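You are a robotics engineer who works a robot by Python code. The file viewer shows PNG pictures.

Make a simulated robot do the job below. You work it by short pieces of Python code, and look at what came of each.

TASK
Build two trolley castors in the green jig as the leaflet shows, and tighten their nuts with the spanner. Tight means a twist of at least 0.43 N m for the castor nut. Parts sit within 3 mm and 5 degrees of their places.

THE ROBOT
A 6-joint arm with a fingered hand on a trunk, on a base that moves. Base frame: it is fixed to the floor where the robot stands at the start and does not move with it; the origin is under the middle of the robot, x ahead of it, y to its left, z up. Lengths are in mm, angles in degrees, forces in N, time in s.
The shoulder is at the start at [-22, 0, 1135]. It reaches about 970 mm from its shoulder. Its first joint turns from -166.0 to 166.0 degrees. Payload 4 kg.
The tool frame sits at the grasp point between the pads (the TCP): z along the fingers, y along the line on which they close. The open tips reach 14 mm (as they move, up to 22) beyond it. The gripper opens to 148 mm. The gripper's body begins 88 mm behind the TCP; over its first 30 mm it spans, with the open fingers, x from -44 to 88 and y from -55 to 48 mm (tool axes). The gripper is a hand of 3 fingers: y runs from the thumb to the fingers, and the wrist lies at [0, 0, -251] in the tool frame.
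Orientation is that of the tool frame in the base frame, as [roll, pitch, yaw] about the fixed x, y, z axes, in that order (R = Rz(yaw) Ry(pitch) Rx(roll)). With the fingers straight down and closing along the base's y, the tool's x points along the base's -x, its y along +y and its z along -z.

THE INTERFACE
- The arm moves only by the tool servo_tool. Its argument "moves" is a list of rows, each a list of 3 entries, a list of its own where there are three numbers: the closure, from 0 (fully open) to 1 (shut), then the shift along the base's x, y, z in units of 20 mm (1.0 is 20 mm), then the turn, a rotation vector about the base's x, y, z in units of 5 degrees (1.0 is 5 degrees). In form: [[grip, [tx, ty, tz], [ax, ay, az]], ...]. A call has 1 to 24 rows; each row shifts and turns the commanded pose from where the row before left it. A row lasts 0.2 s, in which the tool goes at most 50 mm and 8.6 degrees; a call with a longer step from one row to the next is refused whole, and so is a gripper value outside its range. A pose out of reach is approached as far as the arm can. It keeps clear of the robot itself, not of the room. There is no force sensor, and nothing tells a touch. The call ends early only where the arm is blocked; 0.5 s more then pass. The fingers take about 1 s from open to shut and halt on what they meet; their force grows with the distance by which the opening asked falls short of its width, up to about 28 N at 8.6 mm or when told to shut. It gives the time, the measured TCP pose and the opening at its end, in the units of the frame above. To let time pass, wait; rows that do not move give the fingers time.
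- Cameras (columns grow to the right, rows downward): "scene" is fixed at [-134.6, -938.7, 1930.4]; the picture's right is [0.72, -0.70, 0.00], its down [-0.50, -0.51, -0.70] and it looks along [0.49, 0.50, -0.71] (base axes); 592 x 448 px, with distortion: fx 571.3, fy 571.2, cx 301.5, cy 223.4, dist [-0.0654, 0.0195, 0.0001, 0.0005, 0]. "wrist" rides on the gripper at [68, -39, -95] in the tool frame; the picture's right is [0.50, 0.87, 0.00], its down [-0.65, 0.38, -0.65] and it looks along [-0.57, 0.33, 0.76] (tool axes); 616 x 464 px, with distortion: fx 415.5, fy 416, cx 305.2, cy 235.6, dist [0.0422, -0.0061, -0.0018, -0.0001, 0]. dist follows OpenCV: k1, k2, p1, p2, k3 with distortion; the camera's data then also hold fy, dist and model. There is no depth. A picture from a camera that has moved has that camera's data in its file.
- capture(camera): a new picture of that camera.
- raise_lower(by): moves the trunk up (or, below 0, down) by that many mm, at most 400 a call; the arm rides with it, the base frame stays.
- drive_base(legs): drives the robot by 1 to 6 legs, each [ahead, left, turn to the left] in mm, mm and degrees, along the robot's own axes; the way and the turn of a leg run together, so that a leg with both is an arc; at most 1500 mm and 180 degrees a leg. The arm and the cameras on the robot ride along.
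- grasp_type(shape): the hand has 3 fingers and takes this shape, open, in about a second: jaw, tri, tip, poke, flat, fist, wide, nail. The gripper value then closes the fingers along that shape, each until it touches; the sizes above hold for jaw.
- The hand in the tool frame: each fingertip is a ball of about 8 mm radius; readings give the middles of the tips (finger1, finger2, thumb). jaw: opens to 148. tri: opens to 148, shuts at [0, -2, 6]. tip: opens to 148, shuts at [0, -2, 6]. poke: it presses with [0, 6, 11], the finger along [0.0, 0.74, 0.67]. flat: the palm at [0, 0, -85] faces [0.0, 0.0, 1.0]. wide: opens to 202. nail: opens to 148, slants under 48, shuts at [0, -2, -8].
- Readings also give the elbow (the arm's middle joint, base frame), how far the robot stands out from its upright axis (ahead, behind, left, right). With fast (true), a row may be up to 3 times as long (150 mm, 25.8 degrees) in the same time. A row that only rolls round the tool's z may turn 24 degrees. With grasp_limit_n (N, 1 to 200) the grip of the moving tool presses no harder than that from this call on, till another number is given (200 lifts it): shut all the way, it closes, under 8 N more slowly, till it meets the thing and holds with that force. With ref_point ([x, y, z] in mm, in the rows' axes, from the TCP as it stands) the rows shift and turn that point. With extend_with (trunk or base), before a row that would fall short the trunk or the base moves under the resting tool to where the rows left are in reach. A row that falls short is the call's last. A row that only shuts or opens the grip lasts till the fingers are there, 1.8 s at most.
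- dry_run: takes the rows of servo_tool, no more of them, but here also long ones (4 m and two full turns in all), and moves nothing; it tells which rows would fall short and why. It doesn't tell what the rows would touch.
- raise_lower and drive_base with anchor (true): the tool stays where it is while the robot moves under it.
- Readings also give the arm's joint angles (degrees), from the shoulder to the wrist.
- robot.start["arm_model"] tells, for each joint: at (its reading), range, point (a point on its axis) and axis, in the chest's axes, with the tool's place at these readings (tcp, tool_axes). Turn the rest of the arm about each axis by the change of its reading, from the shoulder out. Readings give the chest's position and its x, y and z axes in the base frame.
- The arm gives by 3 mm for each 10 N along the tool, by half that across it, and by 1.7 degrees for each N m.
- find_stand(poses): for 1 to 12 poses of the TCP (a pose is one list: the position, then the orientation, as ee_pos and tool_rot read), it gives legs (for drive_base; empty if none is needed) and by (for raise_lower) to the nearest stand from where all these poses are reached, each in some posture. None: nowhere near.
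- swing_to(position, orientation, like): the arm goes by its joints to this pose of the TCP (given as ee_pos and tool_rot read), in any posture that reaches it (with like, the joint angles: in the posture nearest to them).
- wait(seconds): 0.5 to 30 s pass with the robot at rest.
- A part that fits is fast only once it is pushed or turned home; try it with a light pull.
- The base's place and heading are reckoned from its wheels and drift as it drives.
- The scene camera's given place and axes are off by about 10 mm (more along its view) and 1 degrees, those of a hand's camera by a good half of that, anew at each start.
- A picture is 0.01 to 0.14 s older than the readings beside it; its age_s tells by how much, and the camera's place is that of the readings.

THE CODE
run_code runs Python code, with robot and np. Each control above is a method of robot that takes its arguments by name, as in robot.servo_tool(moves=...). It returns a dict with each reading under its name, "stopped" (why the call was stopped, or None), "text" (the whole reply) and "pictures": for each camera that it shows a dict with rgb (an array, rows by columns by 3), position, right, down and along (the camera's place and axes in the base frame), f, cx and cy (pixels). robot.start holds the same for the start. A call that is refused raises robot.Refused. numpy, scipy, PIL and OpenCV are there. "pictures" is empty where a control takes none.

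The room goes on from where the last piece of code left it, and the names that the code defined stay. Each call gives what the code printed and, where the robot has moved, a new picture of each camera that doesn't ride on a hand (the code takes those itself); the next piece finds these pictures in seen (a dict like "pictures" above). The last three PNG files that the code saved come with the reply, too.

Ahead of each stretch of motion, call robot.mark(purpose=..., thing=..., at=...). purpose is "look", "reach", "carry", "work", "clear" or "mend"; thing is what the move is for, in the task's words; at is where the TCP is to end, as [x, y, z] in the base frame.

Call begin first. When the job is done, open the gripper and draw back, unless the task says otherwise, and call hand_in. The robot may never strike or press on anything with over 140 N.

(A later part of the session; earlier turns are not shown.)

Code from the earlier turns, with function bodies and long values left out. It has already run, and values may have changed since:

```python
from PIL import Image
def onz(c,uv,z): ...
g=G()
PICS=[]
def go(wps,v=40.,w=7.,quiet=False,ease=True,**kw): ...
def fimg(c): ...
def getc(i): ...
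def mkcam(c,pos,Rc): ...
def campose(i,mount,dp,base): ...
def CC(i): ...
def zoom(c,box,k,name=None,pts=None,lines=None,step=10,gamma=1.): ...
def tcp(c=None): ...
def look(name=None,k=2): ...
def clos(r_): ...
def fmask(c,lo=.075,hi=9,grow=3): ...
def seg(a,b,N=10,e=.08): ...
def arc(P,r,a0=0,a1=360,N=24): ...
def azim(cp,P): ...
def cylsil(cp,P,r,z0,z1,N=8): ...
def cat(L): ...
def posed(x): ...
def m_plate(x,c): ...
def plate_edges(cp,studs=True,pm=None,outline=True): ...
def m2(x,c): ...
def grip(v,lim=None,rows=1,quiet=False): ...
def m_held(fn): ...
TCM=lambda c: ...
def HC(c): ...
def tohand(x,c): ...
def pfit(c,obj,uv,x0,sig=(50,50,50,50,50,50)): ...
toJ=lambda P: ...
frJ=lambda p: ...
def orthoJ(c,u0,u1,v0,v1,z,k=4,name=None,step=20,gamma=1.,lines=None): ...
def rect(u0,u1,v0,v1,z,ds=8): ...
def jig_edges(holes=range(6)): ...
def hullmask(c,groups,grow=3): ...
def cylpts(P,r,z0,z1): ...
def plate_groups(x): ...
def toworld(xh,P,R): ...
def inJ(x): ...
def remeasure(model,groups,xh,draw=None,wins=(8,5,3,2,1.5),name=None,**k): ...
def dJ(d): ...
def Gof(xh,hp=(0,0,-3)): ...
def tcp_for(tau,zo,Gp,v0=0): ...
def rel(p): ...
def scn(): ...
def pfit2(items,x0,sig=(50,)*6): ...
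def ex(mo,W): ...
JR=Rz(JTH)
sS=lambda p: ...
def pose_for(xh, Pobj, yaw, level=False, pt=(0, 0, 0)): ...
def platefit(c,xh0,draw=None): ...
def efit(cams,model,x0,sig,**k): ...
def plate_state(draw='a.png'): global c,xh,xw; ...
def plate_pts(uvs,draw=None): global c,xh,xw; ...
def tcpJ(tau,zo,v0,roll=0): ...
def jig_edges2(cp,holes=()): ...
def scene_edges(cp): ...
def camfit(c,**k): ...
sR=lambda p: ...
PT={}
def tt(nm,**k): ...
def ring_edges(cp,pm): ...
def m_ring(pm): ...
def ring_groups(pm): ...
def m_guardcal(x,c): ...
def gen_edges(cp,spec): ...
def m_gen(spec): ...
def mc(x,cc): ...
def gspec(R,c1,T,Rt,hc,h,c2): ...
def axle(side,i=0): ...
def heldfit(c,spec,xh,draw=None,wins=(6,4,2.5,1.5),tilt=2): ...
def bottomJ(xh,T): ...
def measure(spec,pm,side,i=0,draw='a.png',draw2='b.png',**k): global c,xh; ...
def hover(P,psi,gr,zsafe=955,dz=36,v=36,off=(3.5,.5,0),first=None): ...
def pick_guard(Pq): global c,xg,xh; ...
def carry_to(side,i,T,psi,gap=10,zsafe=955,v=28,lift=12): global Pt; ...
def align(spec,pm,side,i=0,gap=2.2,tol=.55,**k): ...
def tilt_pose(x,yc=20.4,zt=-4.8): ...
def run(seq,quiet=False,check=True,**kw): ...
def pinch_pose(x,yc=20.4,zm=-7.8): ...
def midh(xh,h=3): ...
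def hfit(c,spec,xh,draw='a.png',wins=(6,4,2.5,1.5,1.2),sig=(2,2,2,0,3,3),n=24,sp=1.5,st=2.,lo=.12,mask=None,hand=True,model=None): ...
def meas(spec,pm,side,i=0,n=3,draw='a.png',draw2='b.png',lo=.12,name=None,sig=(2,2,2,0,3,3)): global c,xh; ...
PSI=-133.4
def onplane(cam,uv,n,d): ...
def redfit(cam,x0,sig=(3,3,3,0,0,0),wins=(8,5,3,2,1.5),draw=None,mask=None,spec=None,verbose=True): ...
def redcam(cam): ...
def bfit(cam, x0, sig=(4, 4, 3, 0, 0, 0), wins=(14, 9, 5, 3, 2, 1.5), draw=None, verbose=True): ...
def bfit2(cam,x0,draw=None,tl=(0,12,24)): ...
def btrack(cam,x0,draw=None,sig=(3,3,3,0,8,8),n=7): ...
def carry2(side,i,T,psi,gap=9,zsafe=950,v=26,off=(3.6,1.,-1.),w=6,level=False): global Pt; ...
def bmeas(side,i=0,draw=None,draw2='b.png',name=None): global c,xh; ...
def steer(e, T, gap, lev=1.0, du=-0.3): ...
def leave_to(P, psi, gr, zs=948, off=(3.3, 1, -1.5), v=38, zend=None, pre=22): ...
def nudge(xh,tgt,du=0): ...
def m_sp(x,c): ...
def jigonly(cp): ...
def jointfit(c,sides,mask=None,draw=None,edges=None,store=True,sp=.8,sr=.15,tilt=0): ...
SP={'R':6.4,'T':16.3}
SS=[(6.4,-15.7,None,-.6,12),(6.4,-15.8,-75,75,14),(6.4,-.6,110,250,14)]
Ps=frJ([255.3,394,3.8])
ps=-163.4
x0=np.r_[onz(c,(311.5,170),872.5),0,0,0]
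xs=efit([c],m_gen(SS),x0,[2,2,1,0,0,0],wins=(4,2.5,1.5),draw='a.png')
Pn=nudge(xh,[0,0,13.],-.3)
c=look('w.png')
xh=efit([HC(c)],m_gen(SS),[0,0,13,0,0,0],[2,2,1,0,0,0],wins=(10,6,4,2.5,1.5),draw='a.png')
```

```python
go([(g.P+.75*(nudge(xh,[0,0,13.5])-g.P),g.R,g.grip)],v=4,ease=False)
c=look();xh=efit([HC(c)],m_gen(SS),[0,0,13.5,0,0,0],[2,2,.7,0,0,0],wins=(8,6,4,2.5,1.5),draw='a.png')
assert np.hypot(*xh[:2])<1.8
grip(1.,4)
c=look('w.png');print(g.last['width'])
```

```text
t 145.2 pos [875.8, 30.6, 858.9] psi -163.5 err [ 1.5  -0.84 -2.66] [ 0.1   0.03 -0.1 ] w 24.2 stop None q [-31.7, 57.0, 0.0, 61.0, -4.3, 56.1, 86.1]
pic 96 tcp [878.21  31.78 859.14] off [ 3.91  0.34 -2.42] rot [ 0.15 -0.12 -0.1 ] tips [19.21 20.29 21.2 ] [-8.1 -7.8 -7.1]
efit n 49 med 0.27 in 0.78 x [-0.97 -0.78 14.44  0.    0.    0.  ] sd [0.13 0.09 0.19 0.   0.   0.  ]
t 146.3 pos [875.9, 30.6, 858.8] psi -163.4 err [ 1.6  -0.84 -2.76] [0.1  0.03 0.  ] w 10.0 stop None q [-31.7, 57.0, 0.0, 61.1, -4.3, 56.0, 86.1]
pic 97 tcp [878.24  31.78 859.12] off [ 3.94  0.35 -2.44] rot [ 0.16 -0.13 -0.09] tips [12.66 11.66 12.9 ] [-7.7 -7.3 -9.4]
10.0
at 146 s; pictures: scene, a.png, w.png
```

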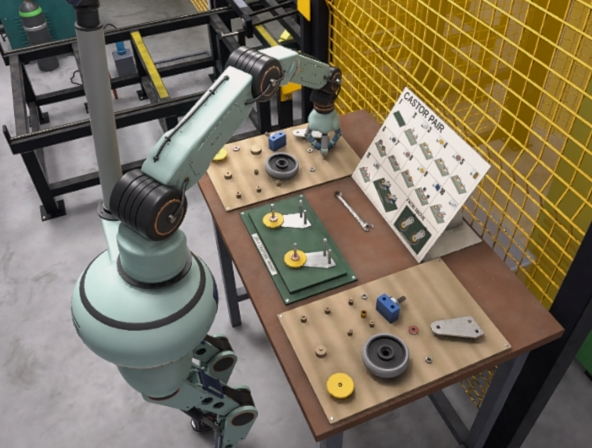

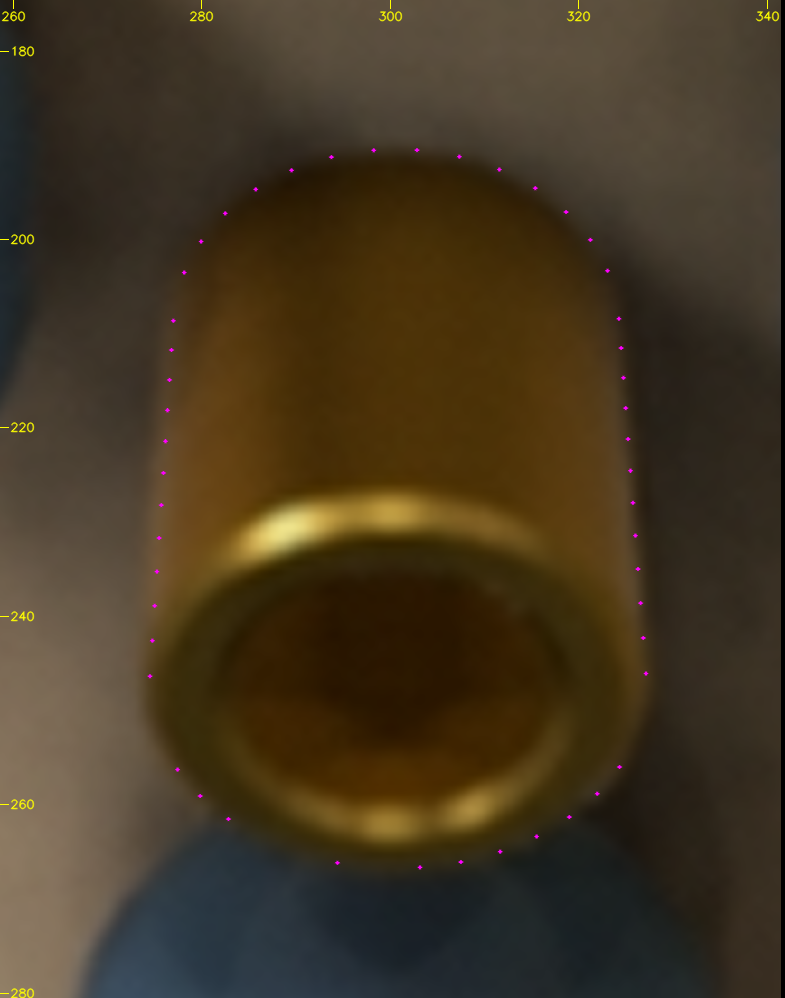

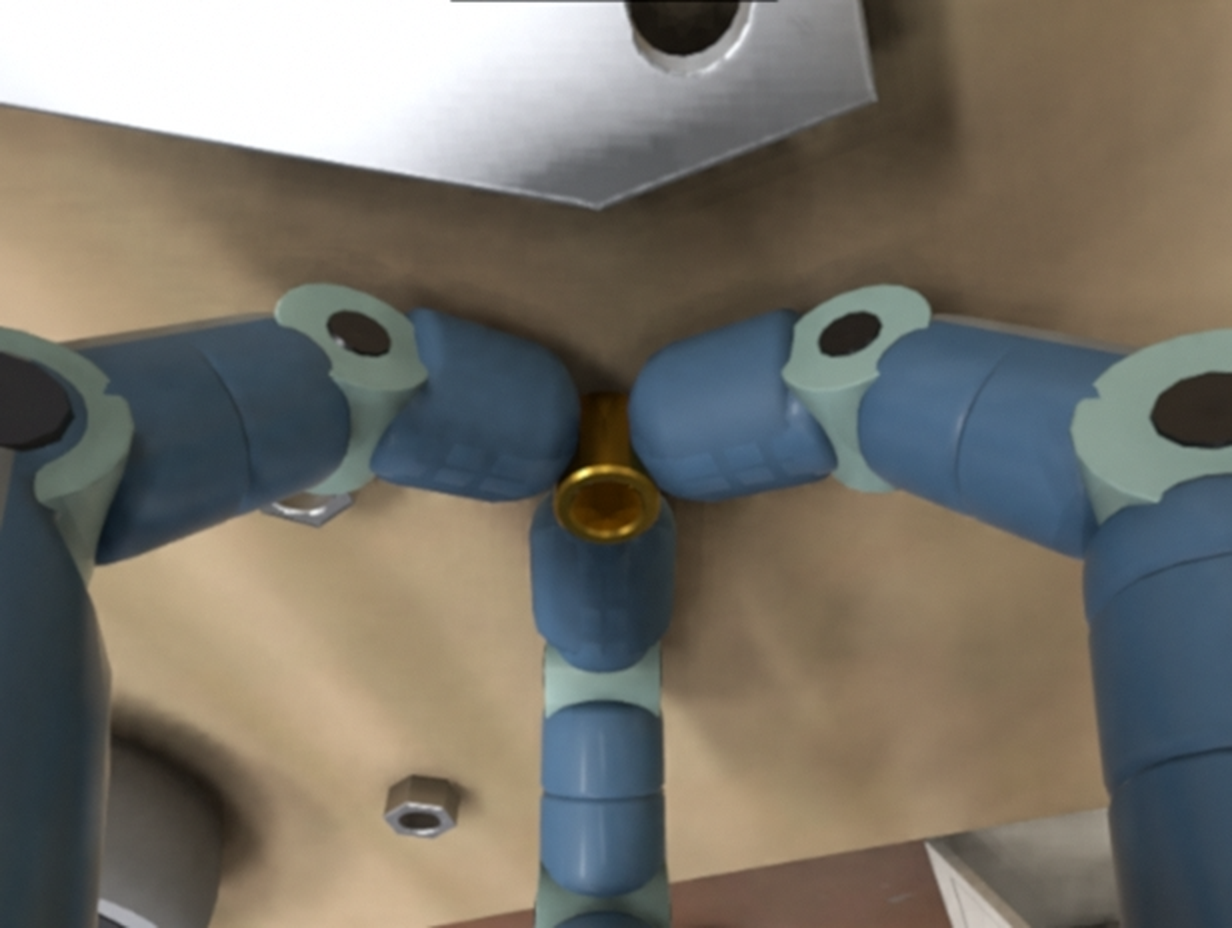

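```python
robot.mark(purpose='carry',thing='spacer (left castor)',at=[float(v) for v in frJ(axle('L')+[0,0,11])])
go([(g.P+[0,0,30],g.R,g.grip)],v=9)
c=look()
SH=[(6.4,-.6,85,275,28),(6.4,-15.8,-25,25,10),(6.4,-3.5,None,-.6,4),(4.25,-.5,-60,60,14)]
NOM=np.zeros((464,616),bool)
def sfit(cam,x0,draw=None,n=8,sig=(1,1,.8,0,3,3)):
    best=None;rs=np.random.RandomState(1)
    for i in range(n):
        x=np.array(x0,float)+(i>0)*rs.randn(6)*[.5,.5,.5,0,1.5,1.5]*(np.array(sig)>0)
        x=efit([cam],m_gen(SH),x,sig,wins=(4,2.5,1.5),masks=[NOM],verbose=False)
        if best is None or g.score>best[0]: best=(g.score,x)
    return efit([cam],m_gen(SH),best[1],sig,wins=(2,1.5),masks=[NOM],draw=draw)
xh=sfit(HC(c),[0,0,14,0,0,0],'a.png');zoom(c,(255,175,355,290),8,'b.png');print(g.last['width'])
```

```text
t 147.7 pos [878.1, 30.4, 890.7] psi -163.4 err [ 3.8  -1.04 -0.86] [ 0.12 -0.07  0.  ] w 9.9 stop None q [-31.8, 54.5, 0.0, 60.7, -4.2, 58.9, 85.9]
pic 98 tcp [878.92  30.7  888.99] off [ 4.63 -0.74 -2.57] rot [ 0.11 -0.01  0.01] tips [12.66 11.66 12.9 ] [-7.7 -7.3 -9.4]
efit n 47 med 0.21 in 0.74 x [ 0.61  0.82 12.58  0.    1.87 -4.25] sd [0.17 0.11 0.21 0.   0.58 0.43]
9.9
at 148 s; pictures: scene, a.png, b.png
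```

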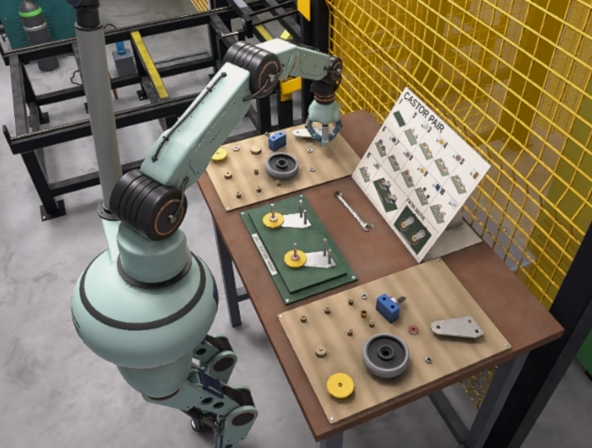

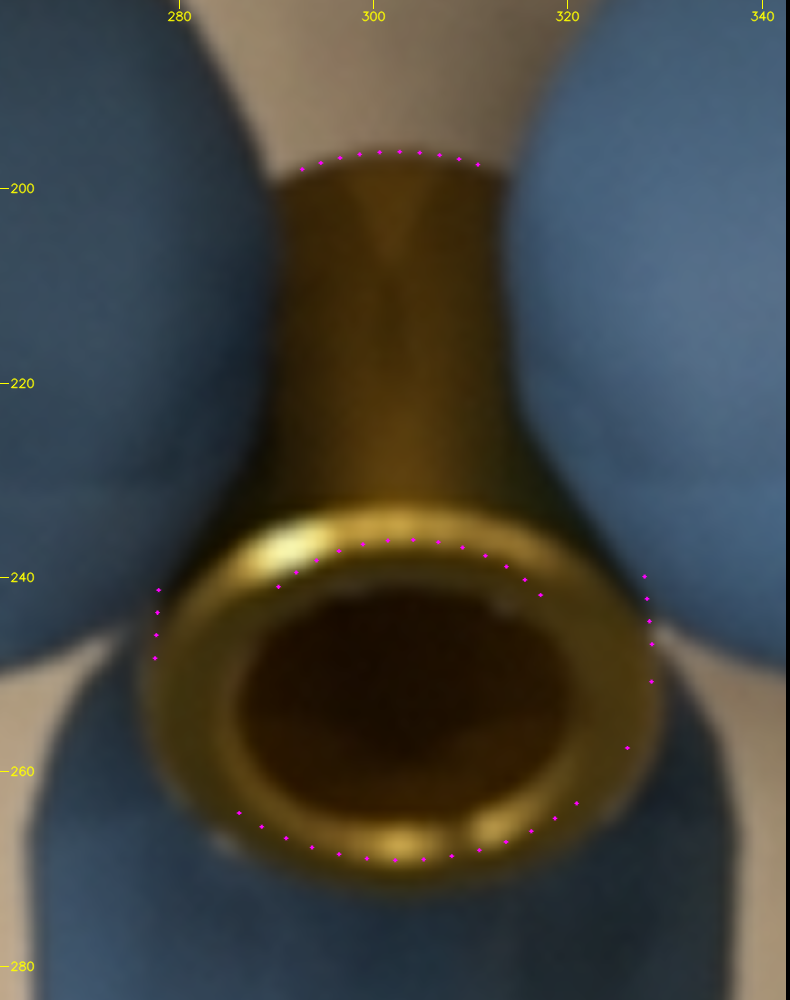

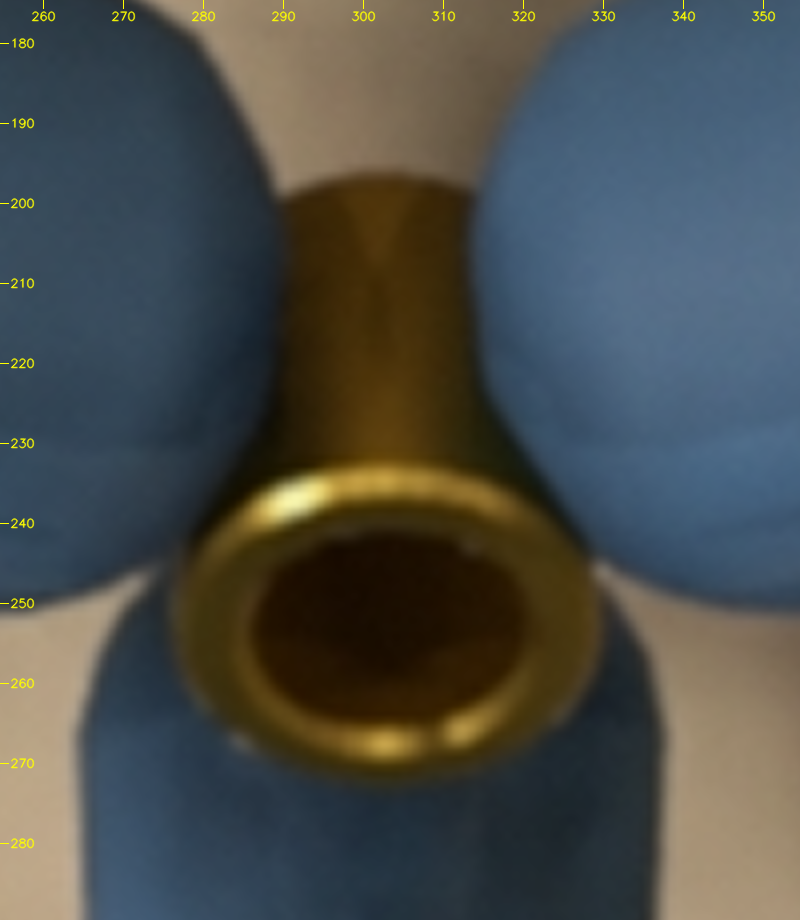

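```python
def brasscam(cam):
    d=dict(cam);f=fimg(cam);v=np.clip((f[...,0]-f[...,2]),-25,25)+np.clip(f[...,2],10,45)*-1.;d['fi']=np.repeat(v[...,None],3,2).astype(np.float32)*1.5;return d
SH=[(6.4,-.6,85,275,28),(6.4,-15.8,-25,25,10),(6.4,-2,None,-.6,3)]
xh=sfit(brasscam(HC(c)),[0,0,14,0,0,0],'a.png');midh(xh,16.3)
```

```text
efit n 44 med 0.18 in 0.84 x [-0.73 -0.15 15.58  0.    3.25 -2.07] sd [0.45 0.22 0.37 0.   0.72 1.26]
mid [-0.14  0.77 -0.68] toward cam -0.26 side 0.74 N [-0.04 -0.06  1.  ] tilt 3.9
at 148 s; pictures: a.png
```

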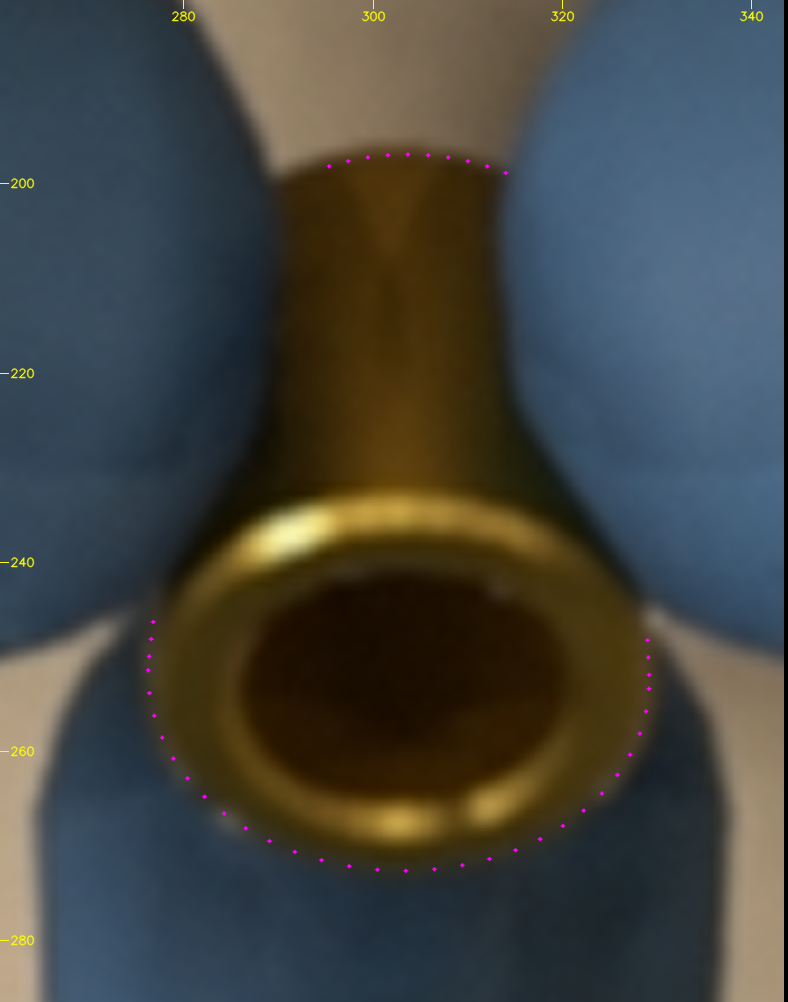

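```python
SH=[(6.4,-.6,85,275,28),(6.4,-15.8,-27,27,20),(6.4,-2,None,-.6,3)]
def sfit2(cam,x0,draw=None,z=14.4):
    x0=np.array(x0,float);x0[2]=z;cb=brasscam(cam);x=efit([cb],m_gen(SH),x0,(1,1,.15,0,1.5,1.5),wins=(4,2.5,1.5),masks=[NOM],verbose=False)
    x[2]=z;x[4:]*=.5;return efit([cb],m_gen(SH),x,(1,1,.15,0,1.5,1.5),wins=(2,1.5),masks=[NOM],draw=draw)
xh=sfit2(HC(c),[0,0,14,0,0,0]);midh(xh,16.3)
def gmeas(fit,pm,side,i=0,draw=None,draw2='b.png',name=None,upd=True):
    global c,xh
    c=look(name);xh=fit(HC(c),xh,draw2);x=jointfit(c,side,mask=hullmask(HC(c),ring_groups(pm)(xh)),draw=draw,edges=getattr(g,'pe',None));c=CC(c['id'])
    d=np.array([x[6],x[7],0,x[8],0,0]);ax0=np.array(g.plates[side]);g.plates[side]=ax0+d
    xw=toworld(xh,*tcp());P_,R_=posed(xw);e=toJ(P_-pm['T']*R_[:,2])-axle(side,i);g.plates[side]=ax0+(.5*d if upd else 0)
    print('bottom - stud top',e,'tilt',xw[4:],'off',g.off,'xh',xh);return e
carry2('L',0,16.3,PSI,gap=9,off=(3.5,.5,0),v=32,zsafe=955)
e=gmeas(sfit2,SP,'L',draw='a.png')
```

```text
efit n 52 med 0.17 in 0.94 x [ 0.62  0.57 14.48  0.    1.39  0.95] sd [0.18 0.11 0.13 0.   0.63 0.67]
mid [ 0.35  0.97 -1.81] toward cam -0.79 side 0.66 N [ 0.02 -0.02  1.  ] tilt 1.7
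t 151.0 pos [550.3, -96.2, 940.1] psi -133.7 err [ 4.62  4.38 -1.13] [ 0.14  0.14 -0.3 ] w 10.2 stop None q [-20.4, 9.0, 0.0, 138.6, -5.3, 26.1, 47.3]
pic 99 tcp [550.64 -96.83 939.7 ] off [ 4.96  3.75 -1.53] rot [ 0.16  0.04 -0.24] tips [12.35 12.01 12.9 ] [-7.4 -9.3 -9.4]
efit n 49 med 0.15 in 0.90 x [ 0.5   0.26 14.47  0.    1.42  2.48] sd [0.17 0.1  0.13 0.   0.61 0.76]
efit n 328 med 0.30 in 0.73 x [0.19 1.86 0.41 0.07 0.05 0.14 0.07 1.33 0.04 0.   0.  ] sd [0.14 0.19 0.09 0.03 0.03 0.02 0.06 0.16 0.06 0.   0.  ]
bottom - stud top [-0.43  4.76  7.82] tilt [ 1.05 -2.65] off [ 5.24  5.68 -1.18] xh [ 0.5   0.26 14.47  0.    1.42  2.48]
at 151 s; pictures: scene, b.png, a.png
```

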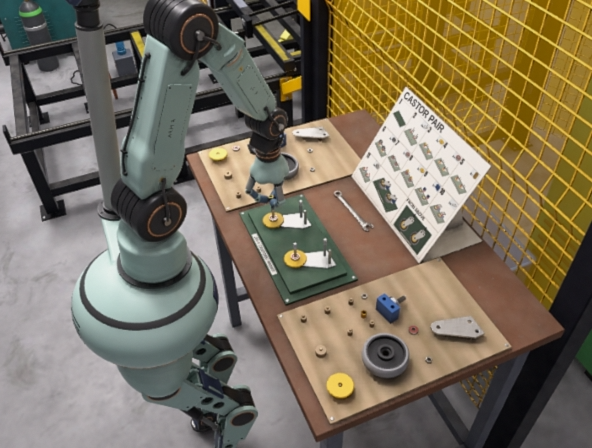

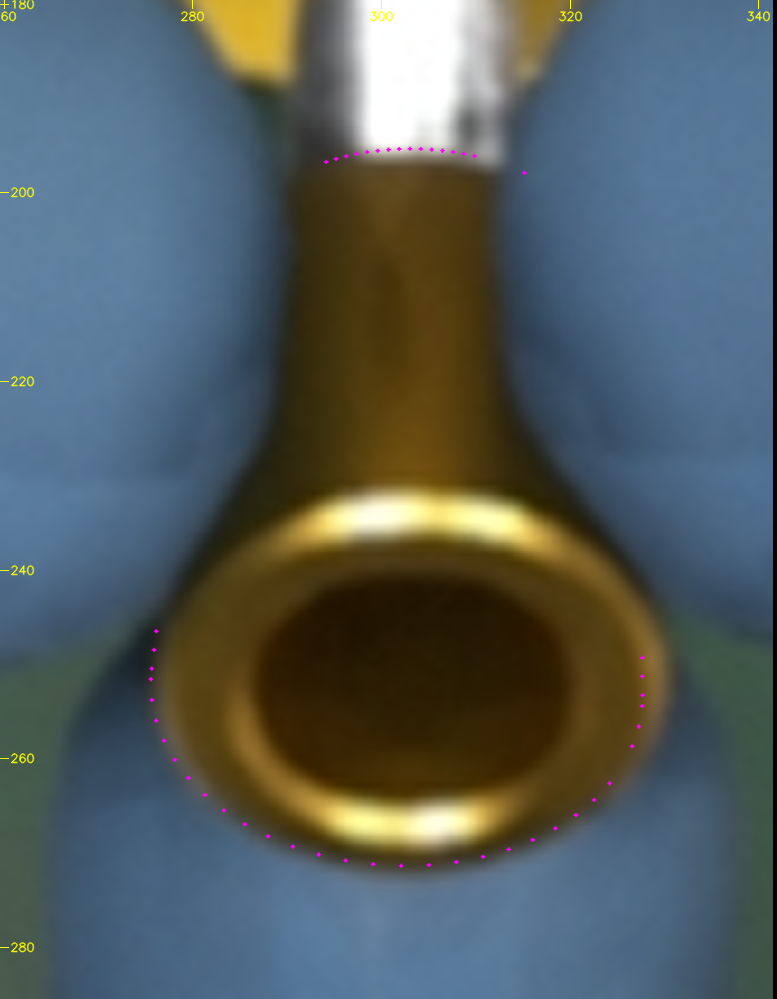

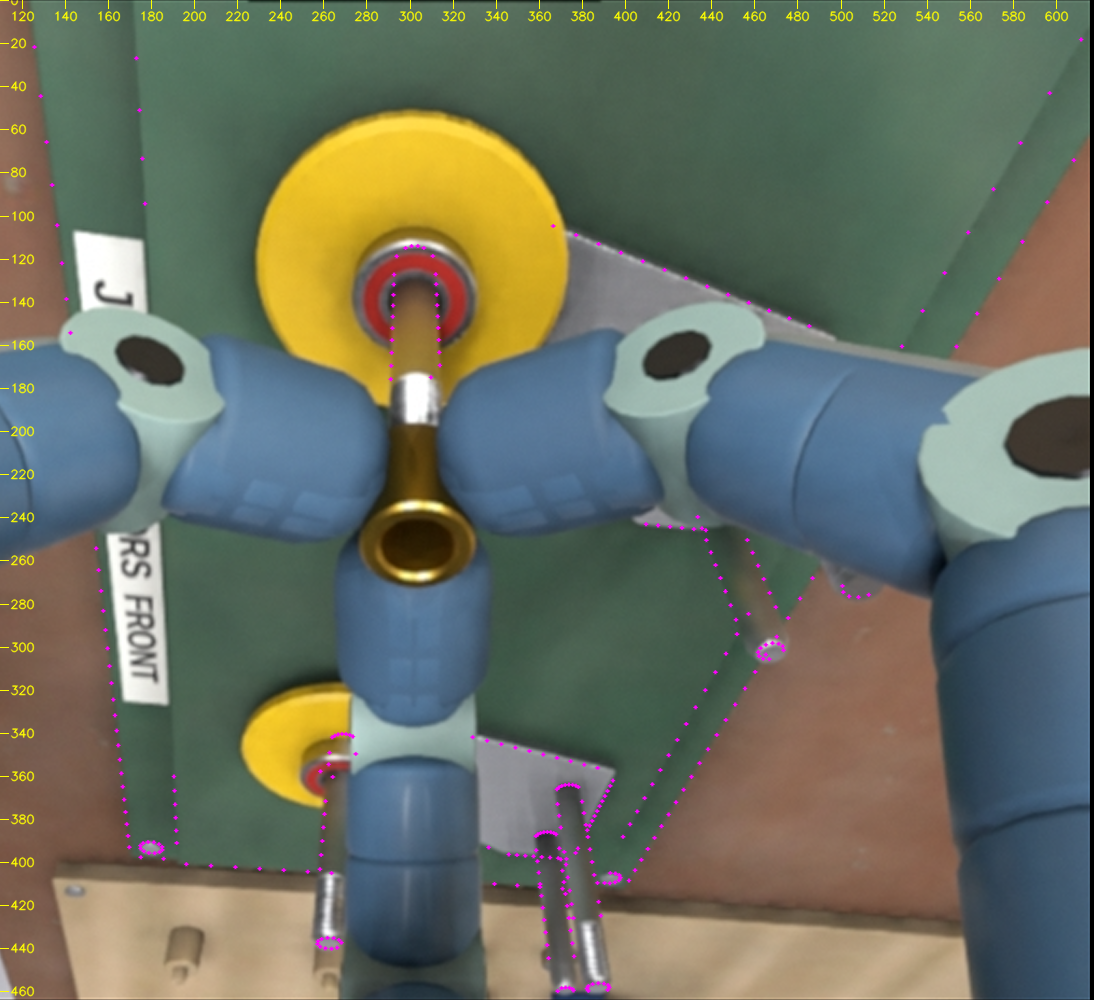

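```python
def ringcheck(c,side,zt=17.0,T=16.3):
    xb=bfit(c,np.r_[frJ([*axle(side)[:2],zt]),0,0,0],sig=(3,3,2,0,0,0),verbose=False);xw=toworld(xh,*tcp());P_,R_=posed(xw);B=toJ(P_-T*R_[:,2]);b=toJ(xb[:3])
    print('ring',b,'bottom - stud top by ring',B-b-[0,0,61.74-zt])
ringcheck(c,'L')
go([(g.P+dJ([-e[0]-.5,-e[1]*.75,2.8-e[2]]),g.R,g.grip)],v=3.5,ease=False)
e=gmeas(sfit2,SP,'L');ringcheck(c,'L')
```

```text
ring [ -0.4  149.46  16.51] bottom - stud top by ring [-0.56  5.88  8.31]
t 151.7 pos [549.0, -101.1, 936.3] psi -133.7 err [4.68 2.78 0.09] [ 0.14  0.14 -0.3 ] w 10.3 stop None q [-19.2, 9.5, 0.0, 139.0, -5.2, 25.1, 46.1]
pic 100 tcp [ 548.27 -101.87  935.8 ] off [ 3.95  2.01 -0.41] rot [ 0.09  0.06 -0.19] tips [11.55 12.01 12.9 ] [-8.3 -9.3 -9.4]
efit n 52 med 0.21 in 0.83 x [ 0.58  0.27 14.52  0.    1.25  4.05] sd [0.17 0.11 0.13 0.   0.64 0.8 ]
efit n 306 med 0.32 in 0.75 x [ 1.43  1.45  0.64  0.12  0.04  0.1  -0.06  0.87 -0.07  0.    0.  ] sd [0.14 0.19 0.09 0.03 0.03 0.02 0.06 0.16 0.06 0.   0.  ]
bottom - stud top [ 0.66 -0.5   4.15] tilt [ 2.29 -3.6 ] off [5.45 3.62 0.1 ] xh [ 0.58  0.27 14.52  0.    1.25  4.05]
ring [ -0.44 149.53  16.65] bottom - stud top by ring [0.47 0.76 4.51]
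at 152 s; pictures: scene, b.png
```

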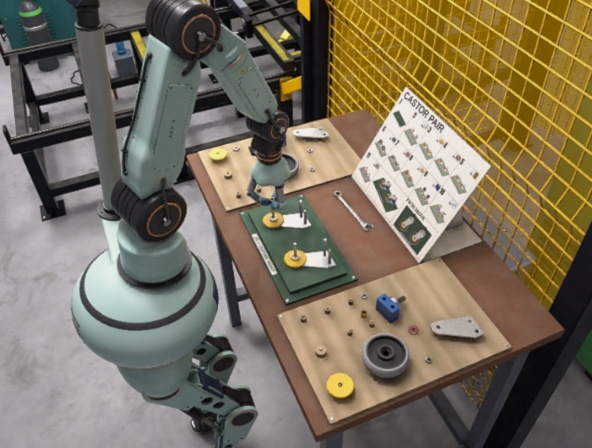

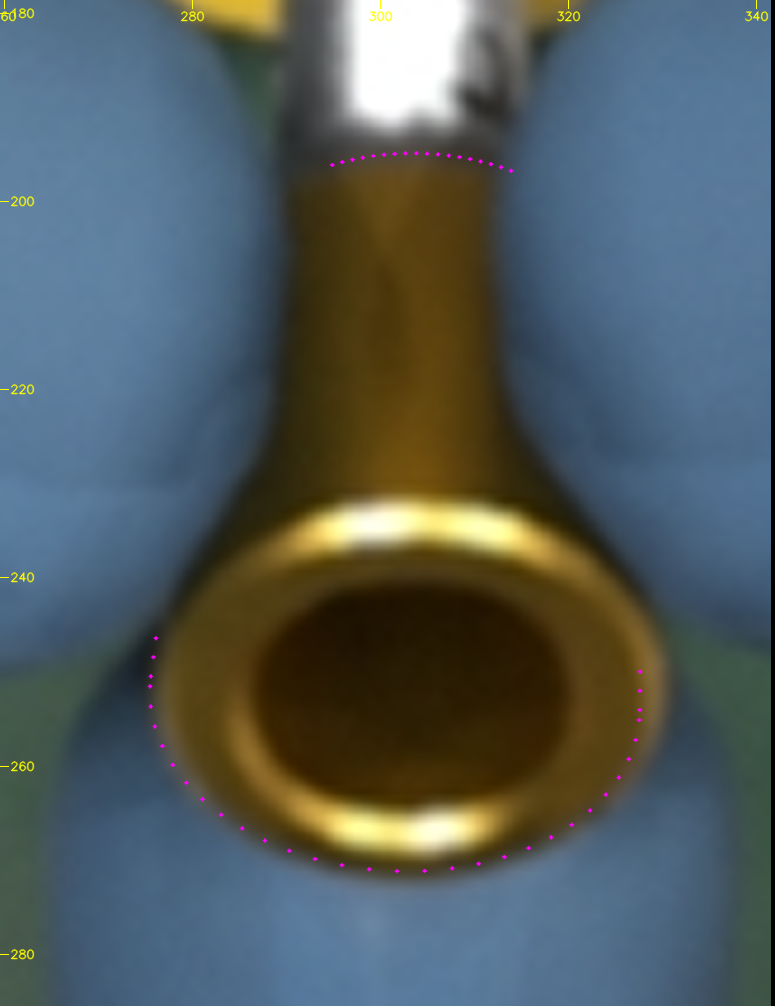

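```python
robot.mark(purpose='carry',thing='spacer (left castor)',at=[float(v) for v in frJ([0,150,21])])
go([(g.P+dJ([-.5,0,-12]),g.R,g.grip)],v=3,ease=False)
e=gmeas(sfit2,SP,'L',name='w.png',upd=False);ringcheck(c,'L')
```

```text
t 153.2 pos [545.8, -103.6, 924.0] psi -133.7 err [ 1.95  0.1  -0.21] [ 0.07  0.21 -0.3 ] w 9.4 stop None q [-19.0, 11.4, 0.0, 139.5, -5.7, 22.7, 46.5]
pic 101 tcp [ 548.01 -102.96  921.97] off [ 4.16  0.74 -2.24] rot [ 0.2   0.11 -0.25] tips [12.8  12.12 13.43] [-8. -8. -8.]
efit n 51 med 0.14 in 0.94 x [ 0.72  1.09 14.59  0.   -4.55  3.03] sd [0.17 0.11 0.12 0.   0.71 0.7 ]
efit n 270 med 0.32 in 0.77 x [ 0.16  0.86  1.58  0.05  0.28  0.12 -0.11 -0.63 -0.05  0.    0.  ] sd [0.15 0.19 0.11 0.03 0.04 0.02 0.08 0.16 0.06 0.   0.  ]
bottom - stud top [-1.3  -1.88 -8.48] tilt [5.58 1.59] off [ 4.04  1.65 -0.65] xh [ 0.72  1.09 14.59  0.   -4.55  3.03]
ring [ -0.4  148.56  17.47] bottom - stud top by ring [-1.6  -0.72 -8.95]
at 153 s; pictures: scene, w.png, b.png
```

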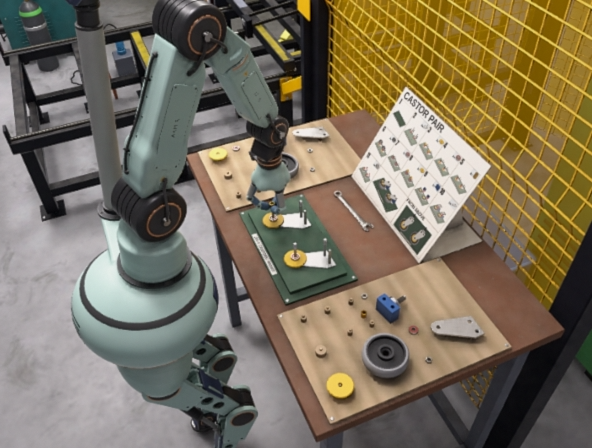

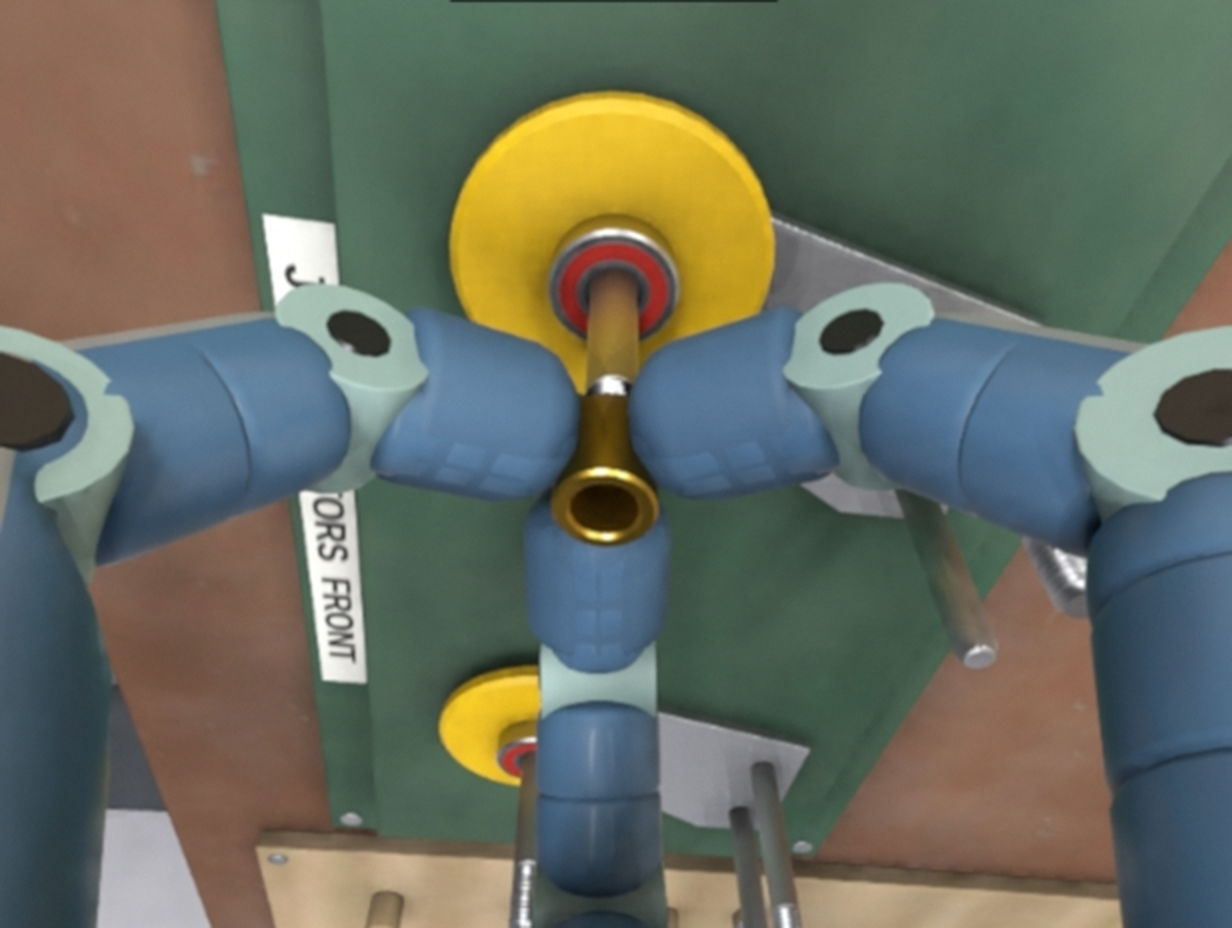

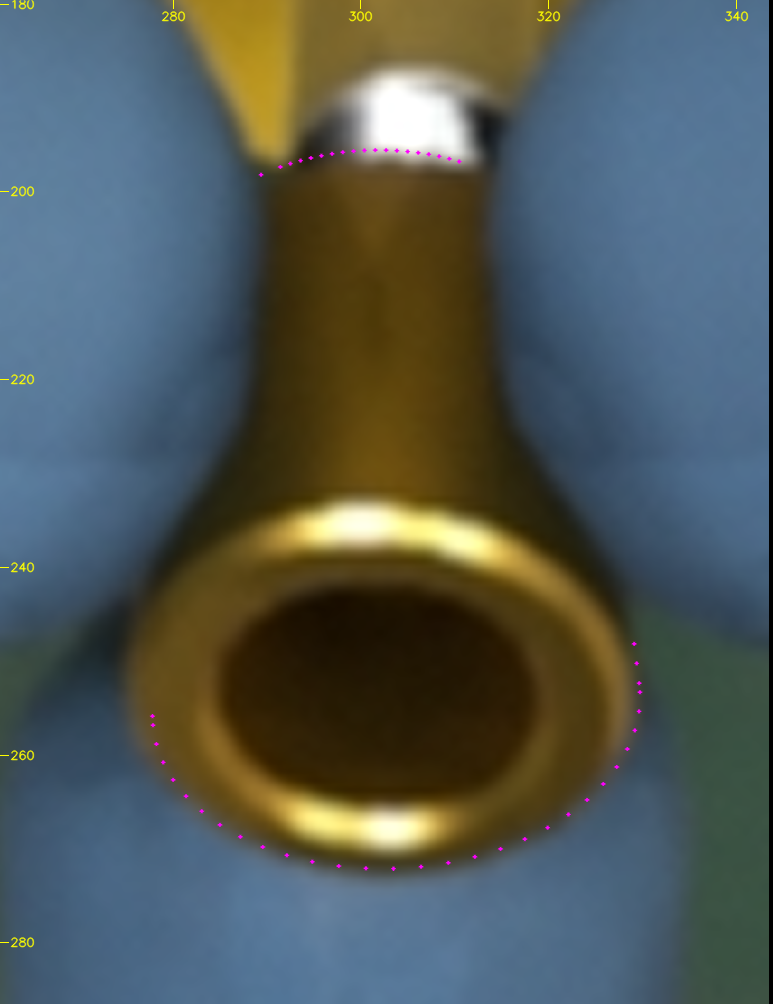

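```python
go([(g.P+dJ([.7,.7,-8]),g.R,g.grip),(g.P+dJ([.3,.9,-43-e[2]]),g.R,g.grip)],v=8)
robot.mark(purpose='clear',thing='spacer (left castor)',at=[float(v) for v in frJ([0,150,80])])
grip(.835)
c=look('w.png');x=jointfit(c,'L');c=CC(c['id'])
xs=efit([c],m_gen([(6.4,-15.7,None,-.6,12),(6.4,-15.8,-75,75,14)]),np.r_[frJ([*axle('L')[:2],33.5]),0,0,0],[1,1,1.5,0,0,0],wins=(5,3,2,1.5));print(toJ(xs[:3]),g.plates)
```

```text
t 154.8 pos [547.4, -102.1, 888.1] psi -133.8 err [ 2.94  0.87 -1.59] [ 0.07  0.21 -0.4 ] w 9.5 stop None q [-18.9, 17.4, 0.0, 139.9, -7.8, 16.3, 48.7]
t 156.0 pos [547.5, -101.9, 889.4] psi -133.7 err [ 3.04  1.07 -0.29] [ 0.14  0.14 -0.3 ] w 24.1 stop None q [-18.9, 17.4, 0.0, 140.0, -7.9, 16.3, 48.6]
pic 102 tcp [ 546.26 -101.27  889.17] off [ 1.8   1.7  -0.53] rot [ 0.13  0.11 -0.29] tips [20.31 19.98 20.1 ] [-8.2 -7.8 -7.3]
efit n 241 med 0.27 in 0.75 x [ 0.81  0.97 -0.66 -0.08  0.05  0.16  0.16 -0.42  0.34  0.    0.  ] sd [0.12 0.18 0.08 0.02 0.03 0.02 0.08 0.19 0.04 0.   0.  ]
efit n 38 med 0.20 in 0.95 x [550.11 -98.22 905.01   0.     0.     0.  ] sd [0.06 0.25 0.38 0.   0.   0.  ]
[ -1.18 152.01  36.34] {'R': array([ 0.26,  0.32,  4.3 , -0.34,  0.  ,  0.  ]), 'L': array([ -0.59, 150.35,   4.3 ,   0.43,   0.  ,   0.  ])}
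at 156 s; pictures: scene, w.png
```

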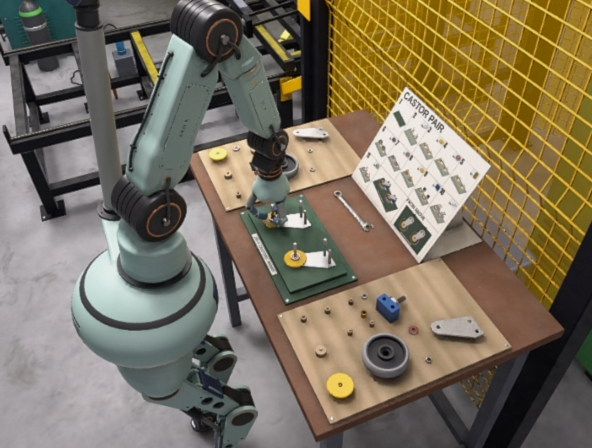

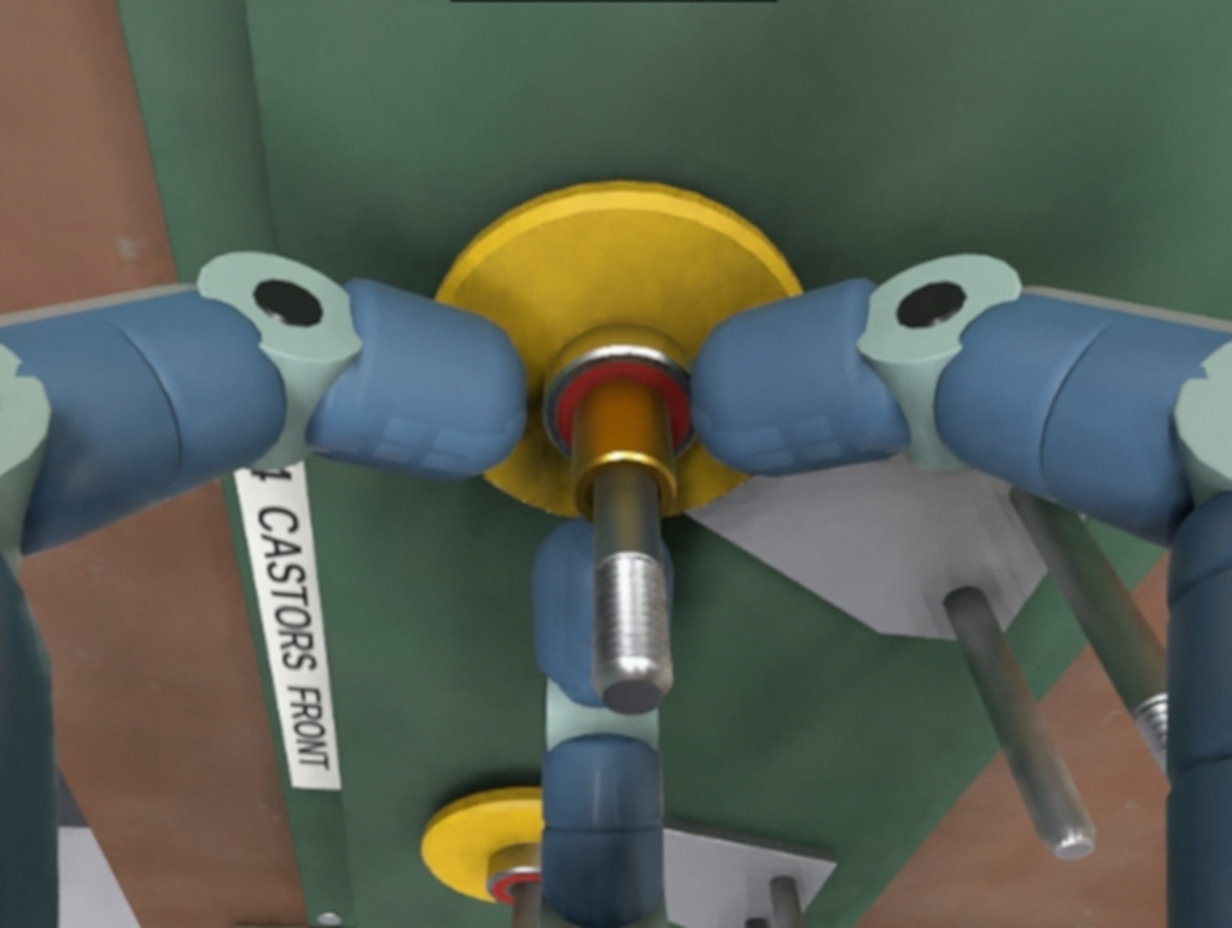

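```python
g.plates['L']=np.array([-.5,149.7,4.3,.6,0,0])
for i,p in enumerate(PICS):
    if p.get('tips') is not None and i<69:
        T=np.array(p['tips']);r_=np.hypot(T[:,0],T[:,1])
        if r_.mean()<27: print(i,r_.round(1),T[:,2])
ci=CC(69);Image.fromarray(np.hstack([zoom(CC(74),(330,330,560,464),4)[:530],zoom(CC(80),(330,320,560,454),4)[:530]])).save('a.png')
zoom(CC(82),(330,300,560,464),5,'b.png')
```

```text
14 [ 7.2  5.  13.1] [1.2 0.2 4.2]
15 [ 7.9  5.5 13.1] [1.8 0.8 4.2]
16 [ 7.9  5.5 13.1] [1.8 0.8 4.2]
17 [ 7.9  4.5 12.8] [1.8 2.  4.5]
18 [ 7.9  5.  12.8] [1.8 1.5 4.5]
19 [ 7.9  5.  12.8] [1.8 1.5 4.5]
20 [ 7.1  5.  12.8] [2.2 1.5 4.5]
21 [ 7.6  4.3 12.8] [2.  0.7 3.7]
22 [6.4 3.  6.3] [-0.6 -0.1  1.8]
23 [9.  7.5 7.3] [5.8 5.6 4.5]
32 [9.6 8.9 9.3] [7.5 6.6 5.6]
33 [21.9 22.  22.1] [5.9 6.3 5.8]
34 [21.9 22.  22.1] [5.9 6.3 5.8]
35 [ 7.1 11.1  8. ] [4.4 6.2 4.2]
36 [ 6.5 11.1  7.2] [5.4 6.2 4.3]
37 [ 6.5 11.1  7.7] [5.4 6.2 5.5]
38 [ 7.2 10.6  7. ] [4.4 5.8 4.1]
39 [ 7.2 10.8  7. ] [4.4 5.  4.3]
40 [ 7.2 10.4  7.7] [4.4 5.7 5. ]
53 [19.9 18.  23.6] [2.  1.6 2.8]
at 156 s; pictures: a.png, b.png
```

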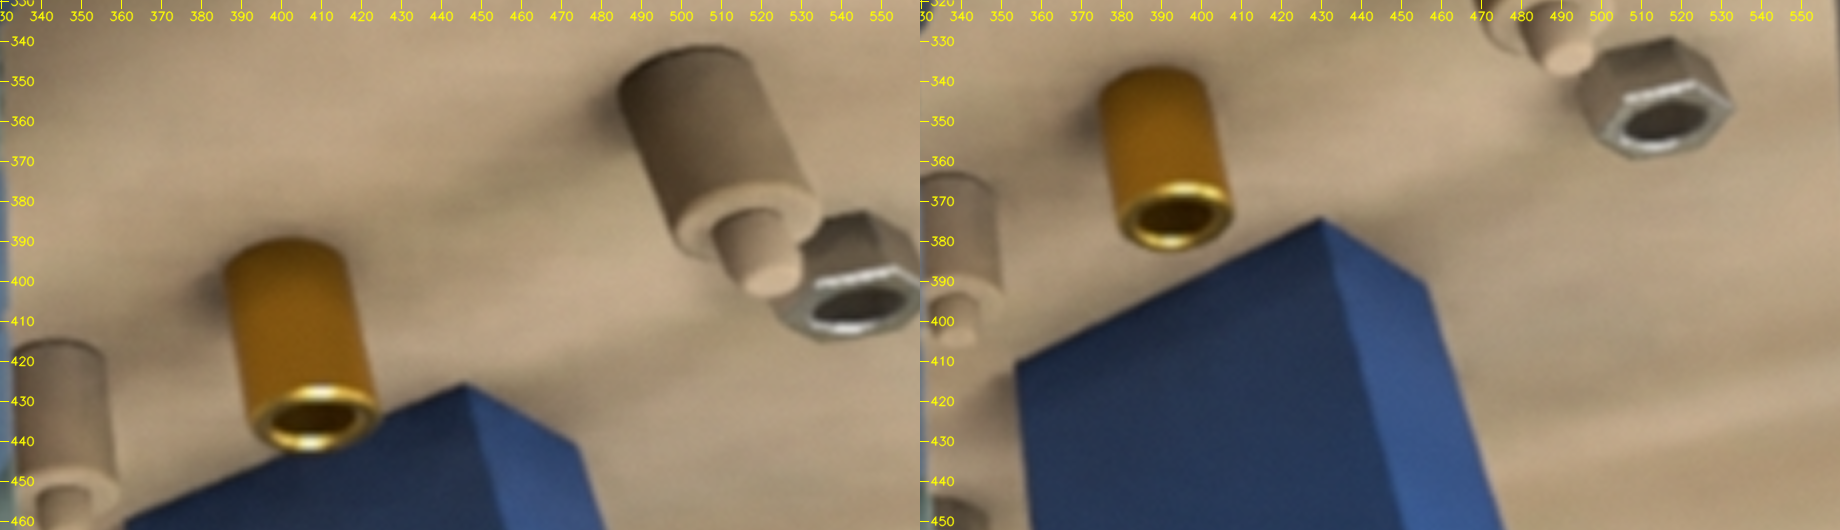

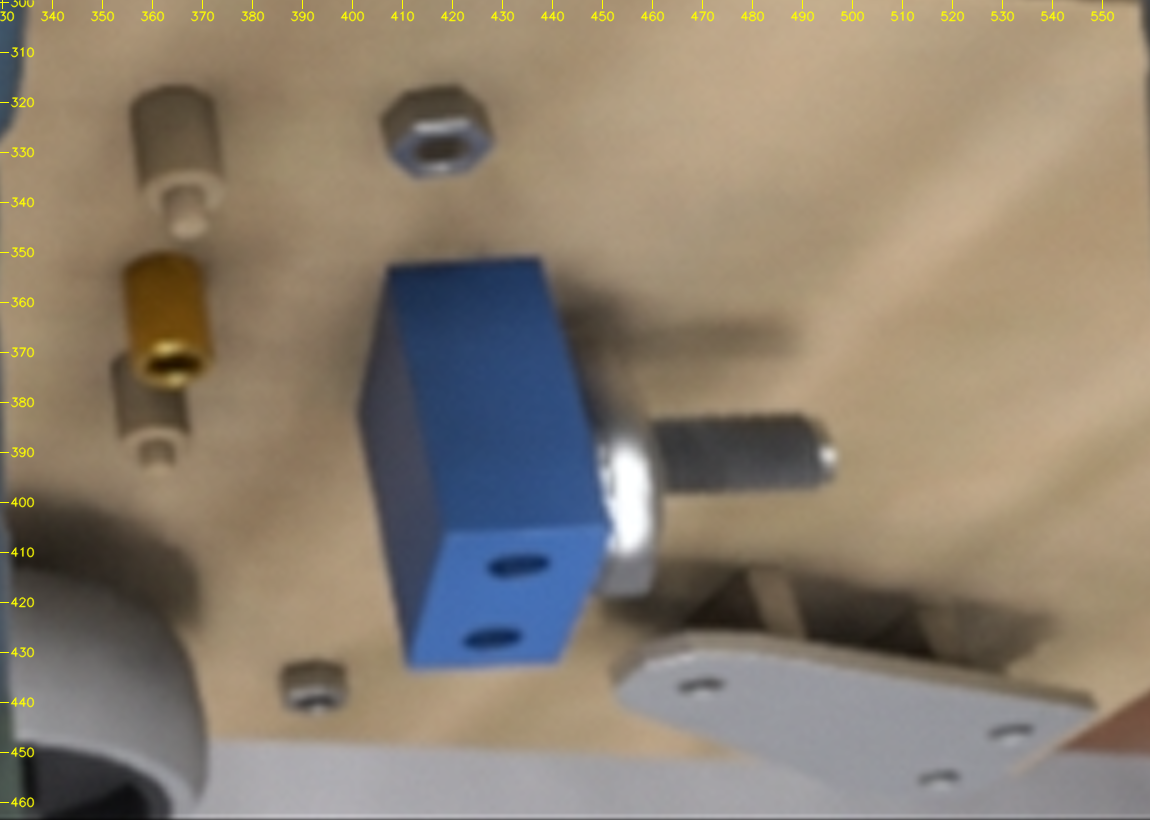

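```python
c80=CC(80);c82=CC(82)
s80=np.array([497.14,-466.67,0])
for nm,uv in (('near-left',(430,374.5)),('near-right',(353.5,411)),('far-left',(456,391))):
    p=onz(c80,uv,856.2);print(nm,toJ(p),toJ(p)-toJ(s80+[0,0,856.2]))
p=onz(c80,(339,404),876);print('p5',toJ(p)-toJ(s80+[0,0,876]))
for uv,z in (((407,353),856.2),((438,351.5),856.2),((401.5,383),856.2),((418.5,406.5),899),((451,404.5),899),((410.5,433),899),((441,432),899),((433.5,412.8),899),((428,427.3),899),((363.5,372.3),872.5)):
    print(uv,toJ(onz(c82,uv,z)))
Image.fromarray(np.hstack([zoom(CC(33),(0,0,616,464),1.5,step=40),zoom(CC(102),(0,0,616,464),1.5,step=40)])).save('a.png')
```

```text
near-left [ 120.81 -204.17  -12.47] [36.8   6.18  0.  ]
near-right [ 132.52 -255.46  -12.47] [ 48.51 -45.11   0.  ]
far-left [ 143.98 -198.9   -12.47] [59.97 11.45  0.  ]
p5 [  2.79 -29.8    0.  ]
(407, 353) [ 116.27 -206.58  -12.47]
(438, 351.5) [ 139.76 -201.31  -12.47]
(401.5, 383) [ 128.42 -257.69  -12.47]
(418.5, 406.5) [ 115.04 -204.1    30.33]
(451, 404.5) [ 136.71 -198.08   30.33]
(410.5, 433) [ 126.14 -253.96   30.33]
(441, 432) [ 149.6  -249.11   30.33]
(433.5, 412.8) [ 129.76 -213.52   30.33]
(428, 427.3) [ 135.78 -240.85   30.33]
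(363.5, 372.3) [  79.93 -210.29    3.83]
at 156 s; pictures: a.png
```

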